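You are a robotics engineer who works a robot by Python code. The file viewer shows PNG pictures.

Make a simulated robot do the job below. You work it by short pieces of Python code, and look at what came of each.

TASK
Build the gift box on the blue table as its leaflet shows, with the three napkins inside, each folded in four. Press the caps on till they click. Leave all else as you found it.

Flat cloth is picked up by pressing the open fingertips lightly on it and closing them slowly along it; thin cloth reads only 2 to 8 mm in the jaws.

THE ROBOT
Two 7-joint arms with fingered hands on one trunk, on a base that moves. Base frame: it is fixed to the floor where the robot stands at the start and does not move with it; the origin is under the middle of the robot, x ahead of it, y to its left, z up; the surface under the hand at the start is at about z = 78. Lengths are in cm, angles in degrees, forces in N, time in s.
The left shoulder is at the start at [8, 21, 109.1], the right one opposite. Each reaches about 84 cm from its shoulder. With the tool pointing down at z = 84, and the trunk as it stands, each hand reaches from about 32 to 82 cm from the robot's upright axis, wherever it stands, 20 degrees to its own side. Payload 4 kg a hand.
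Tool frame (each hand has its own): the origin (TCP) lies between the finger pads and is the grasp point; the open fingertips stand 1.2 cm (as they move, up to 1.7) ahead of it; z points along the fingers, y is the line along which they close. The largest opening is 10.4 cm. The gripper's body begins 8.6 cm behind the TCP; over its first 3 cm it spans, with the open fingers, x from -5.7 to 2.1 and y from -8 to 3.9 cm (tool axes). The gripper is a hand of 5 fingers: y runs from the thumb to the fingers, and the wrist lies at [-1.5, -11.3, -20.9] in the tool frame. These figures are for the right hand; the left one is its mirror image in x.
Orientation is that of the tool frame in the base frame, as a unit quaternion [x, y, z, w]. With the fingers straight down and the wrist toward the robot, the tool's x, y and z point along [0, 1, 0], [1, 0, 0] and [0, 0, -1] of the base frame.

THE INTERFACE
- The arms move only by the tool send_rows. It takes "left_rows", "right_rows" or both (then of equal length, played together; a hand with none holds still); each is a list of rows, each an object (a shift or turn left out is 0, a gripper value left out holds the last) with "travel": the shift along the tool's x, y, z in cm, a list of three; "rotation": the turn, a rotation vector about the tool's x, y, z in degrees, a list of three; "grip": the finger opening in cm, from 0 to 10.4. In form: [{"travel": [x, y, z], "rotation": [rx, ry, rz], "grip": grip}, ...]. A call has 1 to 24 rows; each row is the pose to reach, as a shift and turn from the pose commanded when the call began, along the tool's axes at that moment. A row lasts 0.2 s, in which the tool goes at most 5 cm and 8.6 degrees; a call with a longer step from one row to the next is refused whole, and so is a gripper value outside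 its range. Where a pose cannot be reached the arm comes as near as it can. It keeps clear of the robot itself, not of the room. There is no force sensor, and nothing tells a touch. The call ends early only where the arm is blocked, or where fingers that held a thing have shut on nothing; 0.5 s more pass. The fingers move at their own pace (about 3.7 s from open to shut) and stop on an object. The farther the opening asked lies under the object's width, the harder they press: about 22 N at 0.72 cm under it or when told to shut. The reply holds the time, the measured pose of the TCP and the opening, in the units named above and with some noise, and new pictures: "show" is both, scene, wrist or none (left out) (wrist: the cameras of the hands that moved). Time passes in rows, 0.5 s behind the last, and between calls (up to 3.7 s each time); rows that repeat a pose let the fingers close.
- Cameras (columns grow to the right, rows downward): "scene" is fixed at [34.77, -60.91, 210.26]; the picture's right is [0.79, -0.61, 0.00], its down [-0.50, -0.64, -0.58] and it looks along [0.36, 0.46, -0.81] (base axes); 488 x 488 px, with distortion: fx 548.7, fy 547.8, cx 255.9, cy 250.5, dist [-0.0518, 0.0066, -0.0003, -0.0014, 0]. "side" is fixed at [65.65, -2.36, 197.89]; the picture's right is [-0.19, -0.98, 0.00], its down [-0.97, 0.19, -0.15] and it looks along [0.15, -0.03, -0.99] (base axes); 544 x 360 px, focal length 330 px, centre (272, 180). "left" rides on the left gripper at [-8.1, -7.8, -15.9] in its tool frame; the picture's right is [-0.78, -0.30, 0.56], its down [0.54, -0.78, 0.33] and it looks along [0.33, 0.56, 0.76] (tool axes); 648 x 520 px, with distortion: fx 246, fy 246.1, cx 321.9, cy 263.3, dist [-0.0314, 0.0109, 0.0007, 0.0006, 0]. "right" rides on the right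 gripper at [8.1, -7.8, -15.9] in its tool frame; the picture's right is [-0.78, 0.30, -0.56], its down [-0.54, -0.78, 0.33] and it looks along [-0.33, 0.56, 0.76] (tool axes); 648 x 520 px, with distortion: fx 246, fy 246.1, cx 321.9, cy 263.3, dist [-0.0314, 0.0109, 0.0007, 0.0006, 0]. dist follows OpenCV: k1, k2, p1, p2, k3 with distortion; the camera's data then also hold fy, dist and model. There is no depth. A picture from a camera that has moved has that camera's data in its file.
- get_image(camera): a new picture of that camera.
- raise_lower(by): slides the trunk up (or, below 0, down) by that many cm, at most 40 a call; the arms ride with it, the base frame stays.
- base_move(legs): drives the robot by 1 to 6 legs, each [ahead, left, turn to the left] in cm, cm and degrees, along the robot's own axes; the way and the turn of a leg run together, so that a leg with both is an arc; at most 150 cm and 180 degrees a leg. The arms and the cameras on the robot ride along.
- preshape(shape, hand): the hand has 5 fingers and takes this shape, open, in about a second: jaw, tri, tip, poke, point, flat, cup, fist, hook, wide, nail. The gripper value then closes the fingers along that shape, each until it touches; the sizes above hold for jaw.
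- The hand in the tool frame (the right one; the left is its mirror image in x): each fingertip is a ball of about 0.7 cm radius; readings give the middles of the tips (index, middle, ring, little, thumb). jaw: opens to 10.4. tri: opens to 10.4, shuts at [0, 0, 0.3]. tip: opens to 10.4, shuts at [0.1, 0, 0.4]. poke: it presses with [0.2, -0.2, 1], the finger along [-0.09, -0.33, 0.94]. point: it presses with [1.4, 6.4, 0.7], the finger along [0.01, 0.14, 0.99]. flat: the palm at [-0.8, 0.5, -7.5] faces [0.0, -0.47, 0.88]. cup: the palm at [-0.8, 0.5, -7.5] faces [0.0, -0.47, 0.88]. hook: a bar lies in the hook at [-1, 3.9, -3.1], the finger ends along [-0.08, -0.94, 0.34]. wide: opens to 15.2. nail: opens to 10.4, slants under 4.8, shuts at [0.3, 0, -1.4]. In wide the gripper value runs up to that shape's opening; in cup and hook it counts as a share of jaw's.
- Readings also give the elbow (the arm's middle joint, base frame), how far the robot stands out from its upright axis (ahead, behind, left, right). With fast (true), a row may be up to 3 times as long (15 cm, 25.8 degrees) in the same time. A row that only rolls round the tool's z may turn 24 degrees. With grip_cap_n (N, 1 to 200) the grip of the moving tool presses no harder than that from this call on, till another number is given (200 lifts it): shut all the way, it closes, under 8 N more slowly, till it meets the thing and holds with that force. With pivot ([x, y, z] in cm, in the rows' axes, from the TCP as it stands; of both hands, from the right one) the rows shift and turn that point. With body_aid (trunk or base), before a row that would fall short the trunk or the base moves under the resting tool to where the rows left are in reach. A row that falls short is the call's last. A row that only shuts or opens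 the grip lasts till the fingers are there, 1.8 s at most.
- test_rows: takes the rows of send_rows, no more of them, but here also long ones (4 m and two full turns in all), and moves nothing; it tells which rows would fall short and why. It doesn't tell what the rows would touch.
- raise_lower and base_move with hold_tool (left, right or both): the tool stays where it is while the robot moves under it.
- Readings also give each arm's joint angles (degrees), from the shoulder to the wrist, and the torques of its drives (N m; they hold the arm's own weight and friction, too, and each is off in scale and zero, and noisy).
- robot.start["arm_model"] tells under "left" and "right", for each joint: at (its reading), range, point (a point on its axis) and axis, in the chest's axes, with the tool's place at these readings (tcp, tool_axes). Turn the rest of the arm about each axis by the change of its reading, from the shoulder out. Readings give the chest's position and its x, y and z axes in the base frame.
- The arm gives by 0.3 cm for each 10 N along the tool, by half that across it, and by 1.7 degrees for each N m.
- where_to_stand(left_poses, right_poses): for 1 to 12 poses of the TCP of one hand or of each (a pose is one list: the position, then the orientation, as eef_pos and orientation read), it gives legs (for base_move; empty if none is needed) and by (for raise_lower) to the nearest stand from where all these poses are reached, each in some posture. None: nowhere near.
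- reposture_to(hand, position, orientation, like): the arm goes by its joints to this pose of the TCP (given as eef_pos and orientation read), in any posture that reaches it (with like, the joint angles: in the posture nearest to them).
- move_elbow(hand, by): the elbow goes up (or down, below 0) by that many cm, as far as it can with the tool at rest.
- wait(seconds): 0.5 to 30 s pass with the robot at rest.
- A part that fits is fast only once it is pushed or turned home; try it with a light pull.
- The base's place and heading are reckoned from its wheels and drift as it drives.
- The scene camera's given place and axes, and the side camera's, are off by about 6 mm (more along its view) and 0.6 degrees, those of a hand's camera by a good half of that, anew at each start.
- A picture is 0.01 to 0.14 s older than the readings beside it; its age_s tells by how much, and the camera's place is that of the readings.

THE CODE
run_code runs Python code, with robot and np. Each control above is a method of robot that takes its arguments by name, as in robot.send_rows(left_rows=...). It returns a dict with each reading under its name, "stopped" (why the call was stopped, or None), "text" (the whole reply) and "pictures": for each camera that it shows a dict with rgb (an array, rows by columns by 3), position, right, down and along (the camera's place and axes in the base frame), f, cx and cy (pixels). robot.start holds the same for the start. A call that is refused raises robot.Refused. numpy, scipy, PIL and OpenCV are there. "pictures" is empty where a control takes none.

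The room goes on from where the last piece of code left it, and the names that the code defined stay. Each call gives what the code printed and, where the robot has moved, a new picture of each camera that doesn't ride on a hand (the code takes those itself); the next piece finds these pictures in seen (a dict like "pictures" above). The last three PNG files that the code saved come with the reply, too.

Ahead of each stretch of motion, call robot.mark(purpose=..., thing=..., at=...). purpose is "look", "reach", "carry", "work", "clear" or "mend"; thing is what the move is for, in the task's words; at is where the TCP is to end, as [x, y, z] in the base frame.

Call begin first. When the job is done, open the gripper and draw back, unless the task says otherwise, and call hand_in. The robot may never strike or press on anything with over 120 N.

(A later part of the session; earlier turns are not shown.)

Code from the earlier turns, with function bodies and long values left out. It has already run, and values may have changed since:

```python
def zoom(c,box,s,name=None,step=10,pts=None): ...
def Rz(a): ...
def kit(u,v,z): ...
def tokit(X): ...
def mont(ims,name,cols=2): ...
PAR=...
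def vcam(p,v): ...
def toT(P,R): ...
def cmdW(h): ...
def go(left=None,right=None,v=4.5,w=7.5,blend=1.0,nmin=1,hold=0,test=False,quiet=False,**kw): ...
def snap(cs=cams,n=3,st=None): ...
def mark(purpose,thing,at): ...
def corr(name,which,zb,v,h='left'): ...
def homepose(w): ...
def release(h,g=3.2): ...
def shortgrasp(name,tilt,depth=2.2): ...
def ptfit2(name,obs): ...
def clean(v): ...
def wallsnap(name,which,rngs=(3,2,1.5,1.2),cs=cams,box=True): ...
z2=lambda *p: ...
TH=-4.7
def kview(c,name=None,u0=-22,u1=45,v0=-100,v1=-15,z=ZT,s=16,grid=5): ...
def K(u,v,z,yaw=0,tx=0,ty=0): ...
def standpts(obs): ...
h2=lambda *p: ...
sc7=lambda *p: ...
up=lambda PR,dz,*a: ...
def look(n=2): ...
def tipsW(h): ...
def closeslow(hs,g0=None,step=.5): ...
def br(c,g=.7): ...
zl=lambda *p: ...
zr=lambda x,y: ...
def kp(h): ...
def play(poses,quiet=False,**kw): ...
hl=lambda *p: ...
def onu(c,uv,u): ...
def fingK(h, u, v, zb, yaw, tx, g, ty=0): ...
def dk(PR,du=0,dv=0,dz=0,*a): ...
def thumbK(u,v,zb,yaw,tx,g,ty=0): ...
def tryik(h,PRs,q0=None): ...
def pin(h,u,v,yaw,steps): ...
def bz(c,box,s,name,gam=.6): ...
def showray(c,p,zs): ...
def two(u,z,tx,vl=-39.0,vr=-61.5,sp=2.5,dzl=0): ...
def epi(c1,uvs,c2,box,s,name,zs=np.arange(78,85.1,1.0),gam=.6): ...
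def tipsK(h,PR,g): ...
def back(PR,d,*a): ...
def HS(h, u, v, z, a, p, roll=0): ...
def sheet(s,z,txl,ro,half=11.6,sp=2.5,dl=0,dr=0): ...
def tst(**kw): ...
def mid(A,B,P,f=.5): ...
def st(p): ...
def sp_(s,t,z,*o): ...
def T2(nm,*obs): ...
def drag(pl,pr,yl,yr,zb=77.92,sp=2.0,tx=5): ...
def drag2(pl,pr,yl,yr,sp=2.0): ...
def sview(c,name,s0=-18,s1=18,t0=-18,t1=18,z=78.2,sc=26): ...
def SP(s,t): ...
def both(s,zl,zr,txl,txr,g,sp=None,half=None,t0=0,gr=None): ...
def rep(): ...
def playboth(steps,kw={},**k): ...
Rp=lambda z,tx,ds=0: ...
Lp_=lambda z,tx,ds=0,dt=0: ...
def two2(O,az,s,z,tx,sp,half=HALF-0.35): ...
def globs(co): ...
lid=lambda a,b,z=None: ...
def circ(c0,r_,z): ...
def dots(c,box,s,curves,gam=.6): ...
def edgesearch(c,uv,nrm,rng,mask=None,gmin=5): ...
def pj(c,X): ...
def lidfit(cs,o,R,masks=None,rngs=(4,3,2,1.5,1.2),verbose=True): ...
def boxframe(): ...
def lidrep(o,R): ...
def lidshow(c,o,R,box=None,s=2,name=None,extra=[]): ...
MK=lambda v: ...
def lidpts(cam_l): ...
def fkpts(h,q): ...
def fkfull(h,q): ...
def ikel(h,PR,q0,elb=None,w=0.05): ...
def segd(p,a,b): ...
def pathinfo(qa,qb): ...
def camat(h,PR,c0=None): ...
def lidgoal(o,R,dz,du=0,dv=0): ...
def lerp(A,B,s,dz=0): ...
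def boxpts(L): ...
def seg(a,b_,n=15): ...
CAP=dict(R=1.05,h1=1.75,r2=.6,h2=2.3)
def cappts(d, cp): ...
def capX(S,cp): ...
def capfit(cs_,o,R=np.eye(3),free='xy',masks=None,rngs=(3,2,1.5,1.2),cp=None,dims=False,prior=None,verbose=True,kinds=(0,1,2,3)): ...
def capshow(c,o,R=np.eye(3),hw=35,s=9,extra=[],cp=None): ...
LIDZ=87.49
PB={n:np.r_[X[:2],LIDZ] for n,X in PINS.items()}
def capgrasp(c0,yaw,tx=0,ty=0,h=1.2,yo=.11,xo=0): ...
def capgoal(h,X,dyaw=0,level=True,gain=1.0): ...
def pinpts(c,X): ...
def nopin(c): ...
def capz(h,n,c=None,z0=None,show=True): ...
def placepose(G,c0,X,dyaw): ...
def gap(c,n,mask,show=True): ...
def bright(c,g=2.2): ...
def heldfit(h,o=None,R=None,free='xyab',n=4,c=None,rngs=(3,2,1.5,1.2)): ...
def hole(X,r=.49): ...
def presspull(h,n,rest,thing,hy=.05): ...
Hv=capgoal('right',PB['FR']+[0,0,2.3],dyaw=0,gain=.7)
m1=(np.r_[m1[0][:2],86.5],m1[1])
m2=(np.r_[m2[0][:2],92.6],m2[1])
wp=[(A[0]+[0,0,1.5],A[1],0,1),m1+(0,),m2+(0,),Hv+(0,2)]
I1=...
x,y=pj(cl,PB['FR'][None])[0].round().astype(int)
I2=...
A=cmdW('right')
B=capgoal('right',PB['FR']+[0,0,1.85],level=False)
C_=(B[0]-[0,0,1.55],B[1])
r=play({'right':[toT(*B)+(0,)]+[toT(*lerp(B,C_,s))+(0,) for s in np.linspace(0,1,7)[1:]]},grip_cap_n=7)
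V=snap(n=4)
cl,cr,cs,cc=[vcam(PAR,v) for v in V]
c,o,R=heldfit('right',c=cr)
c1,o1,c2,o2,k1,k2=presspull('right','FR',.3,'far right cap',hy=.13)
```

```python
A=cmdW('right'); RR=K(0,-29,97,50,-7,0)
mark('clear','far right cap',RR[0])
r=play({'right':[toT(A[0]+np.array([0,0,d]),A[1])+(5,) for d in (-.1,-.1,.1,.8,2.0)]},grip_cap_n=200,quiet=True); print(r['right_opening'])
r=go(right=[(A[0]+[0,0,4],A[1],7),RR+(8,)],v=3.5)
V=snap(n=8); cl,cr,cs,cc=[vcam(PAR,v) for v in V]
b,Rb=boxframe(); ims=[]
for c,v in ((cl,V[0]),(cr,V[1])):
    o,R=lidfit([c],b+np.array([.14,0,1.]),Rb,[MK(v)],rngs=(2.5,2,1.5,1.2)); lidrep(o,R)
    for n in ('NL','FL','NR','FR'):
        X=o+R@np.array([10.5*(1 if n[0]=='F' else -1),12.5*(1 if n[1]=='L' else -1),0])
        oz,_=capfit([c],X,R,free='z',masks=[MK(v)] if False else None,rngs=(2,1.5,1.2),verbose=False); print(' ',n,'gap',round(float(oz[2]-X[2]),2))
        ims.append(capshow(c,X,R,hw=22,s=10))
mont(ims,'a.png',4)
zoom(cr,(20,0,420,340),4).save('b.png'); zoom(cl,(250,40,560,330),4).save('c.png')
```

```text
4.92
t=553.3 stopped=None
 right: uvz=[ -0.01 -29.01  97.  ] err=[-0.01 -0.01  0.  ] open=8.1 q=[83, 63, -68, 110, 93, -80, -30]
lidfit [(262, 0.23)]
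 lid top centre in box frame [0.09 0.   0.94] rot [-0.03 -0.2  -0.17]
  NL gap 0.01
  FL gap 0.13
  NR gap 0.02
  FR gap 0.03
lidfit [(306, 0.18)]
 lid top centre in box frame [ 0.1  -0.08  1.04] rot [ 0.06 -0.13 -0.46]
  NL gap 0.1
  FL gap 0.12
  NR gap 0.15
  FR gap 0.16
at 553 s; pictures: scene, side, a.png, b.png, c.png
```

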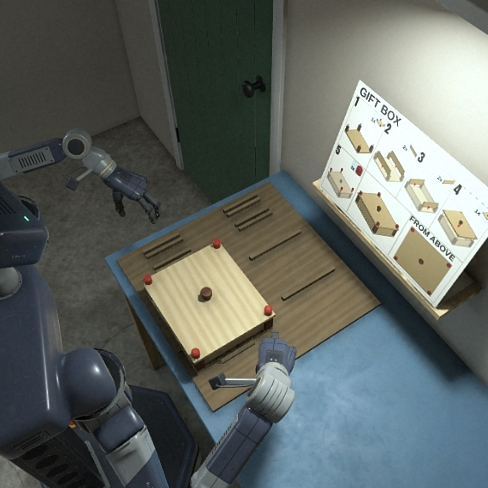

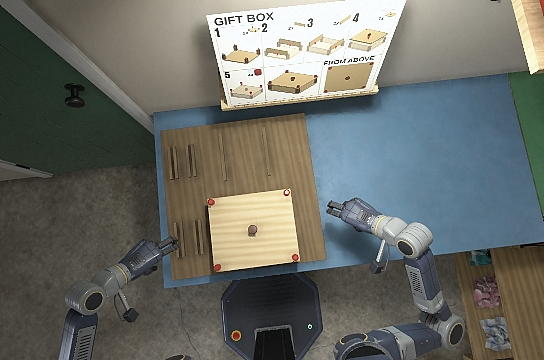

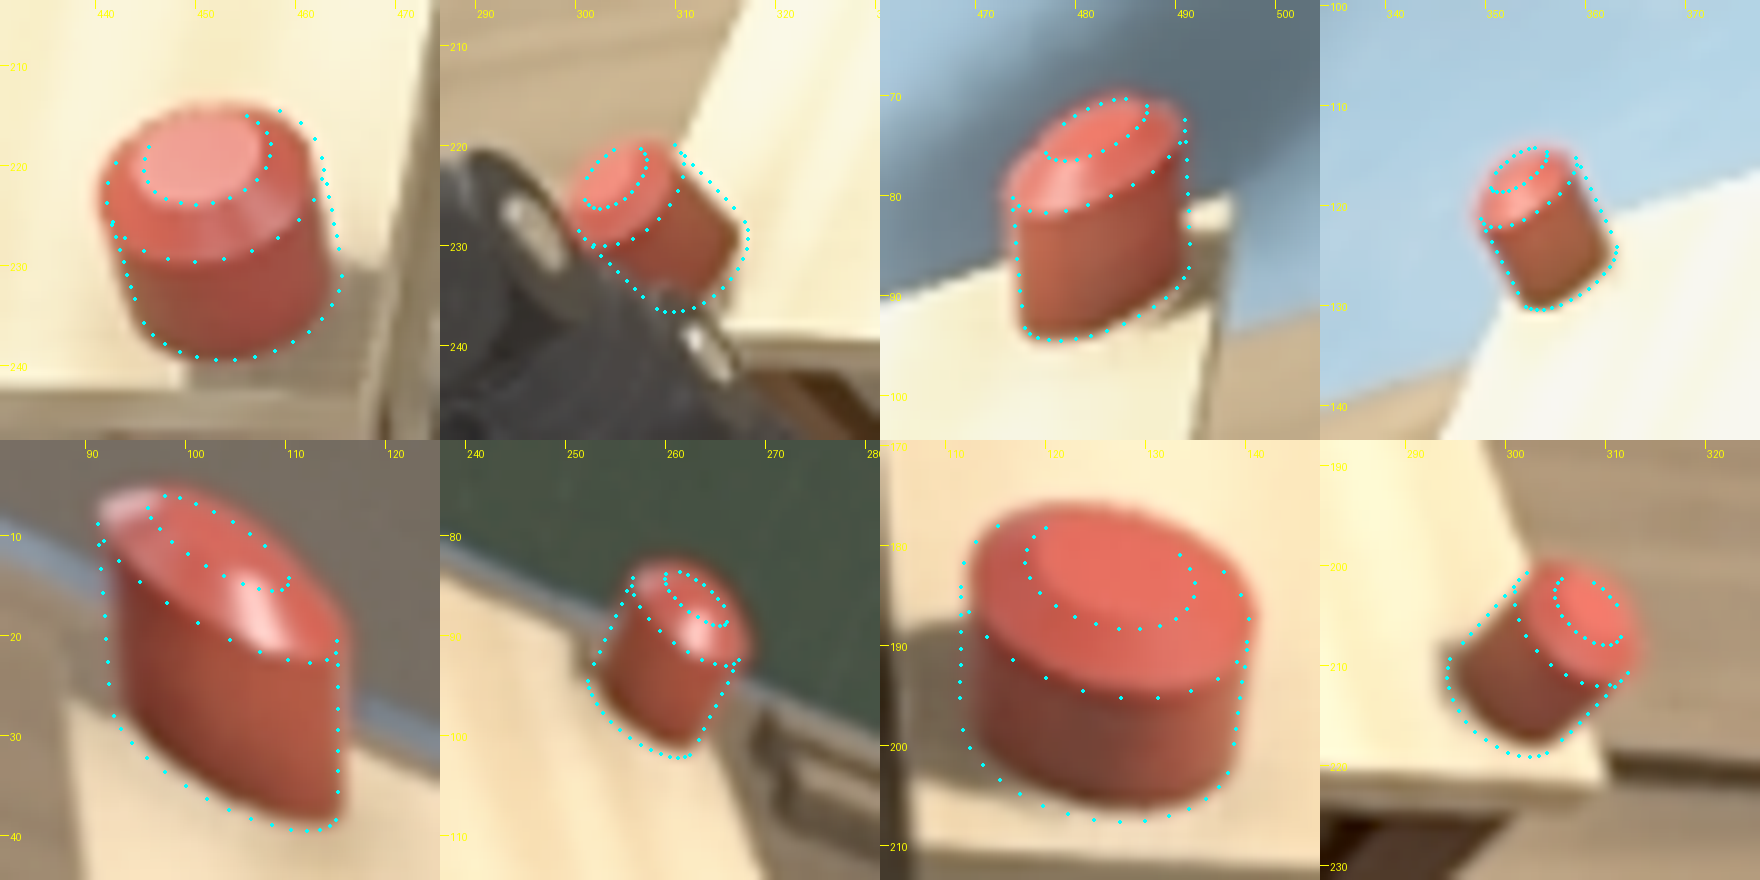

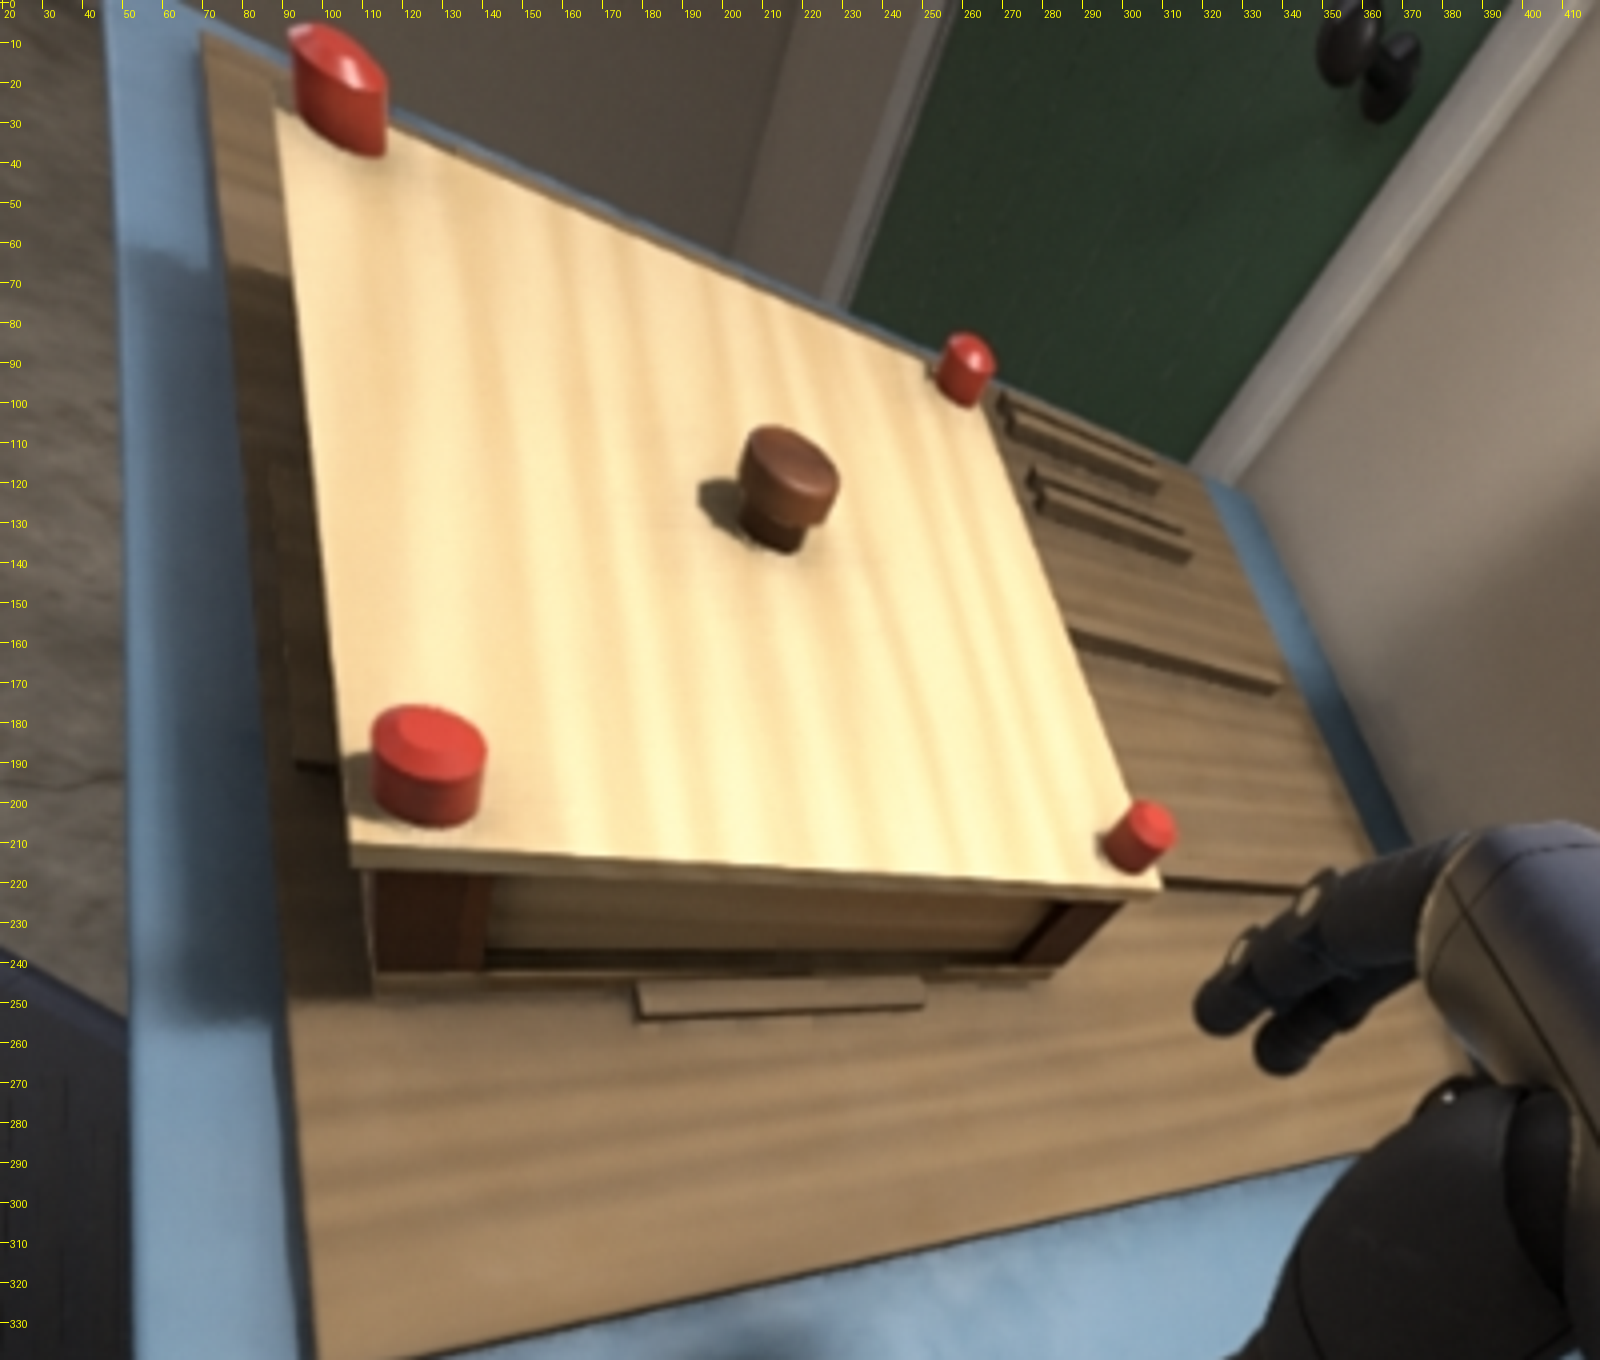

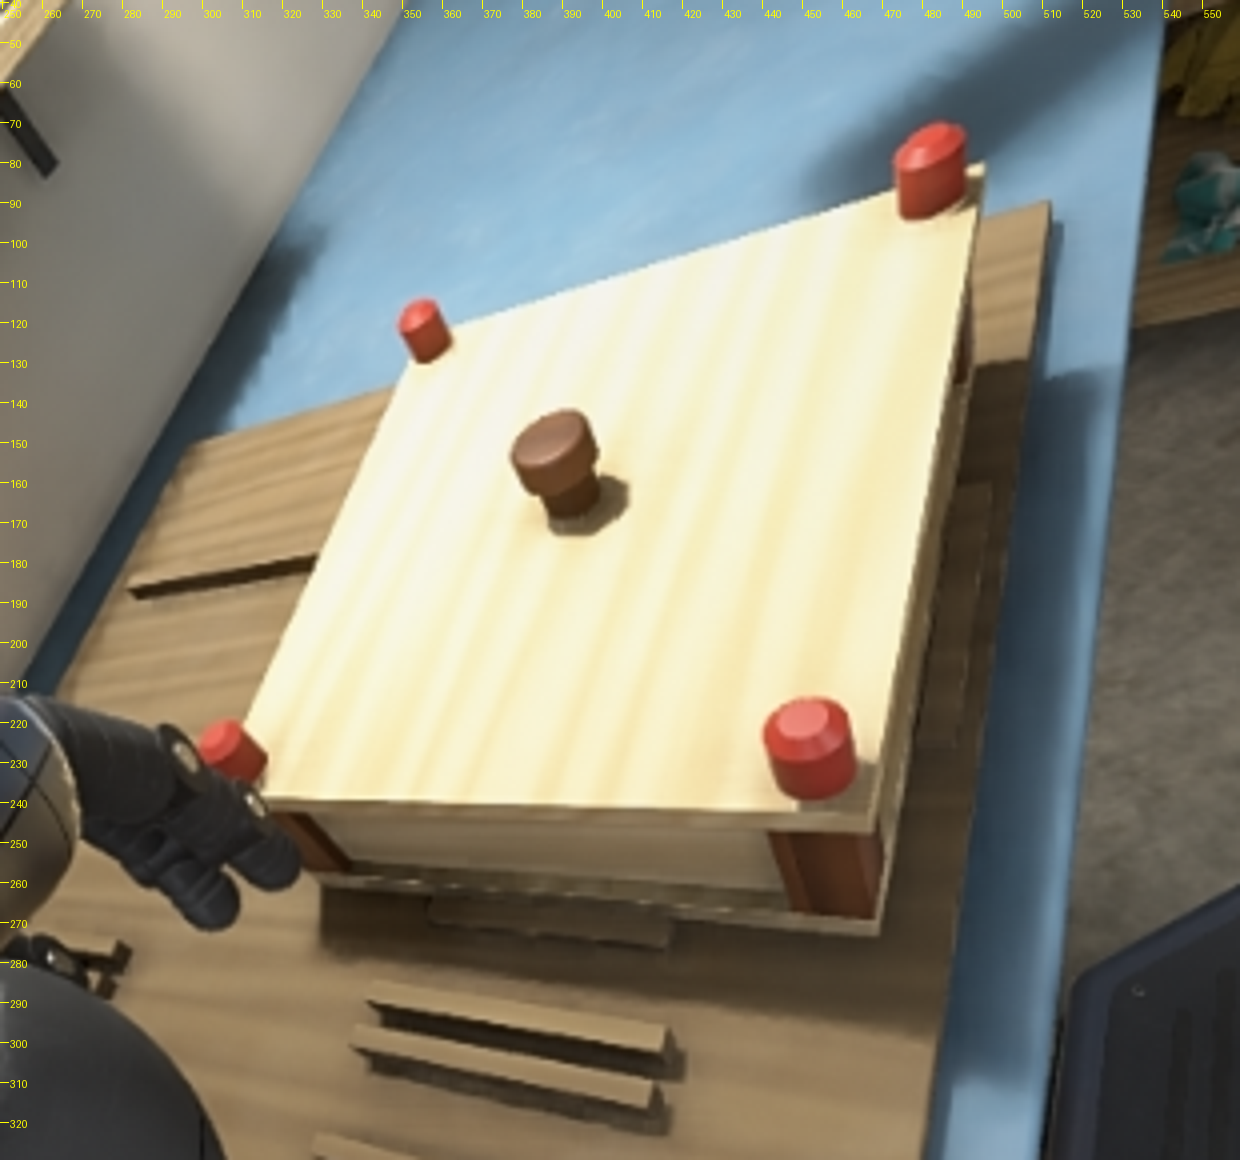

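Request:
hand_in()

```text
Handed in.
```

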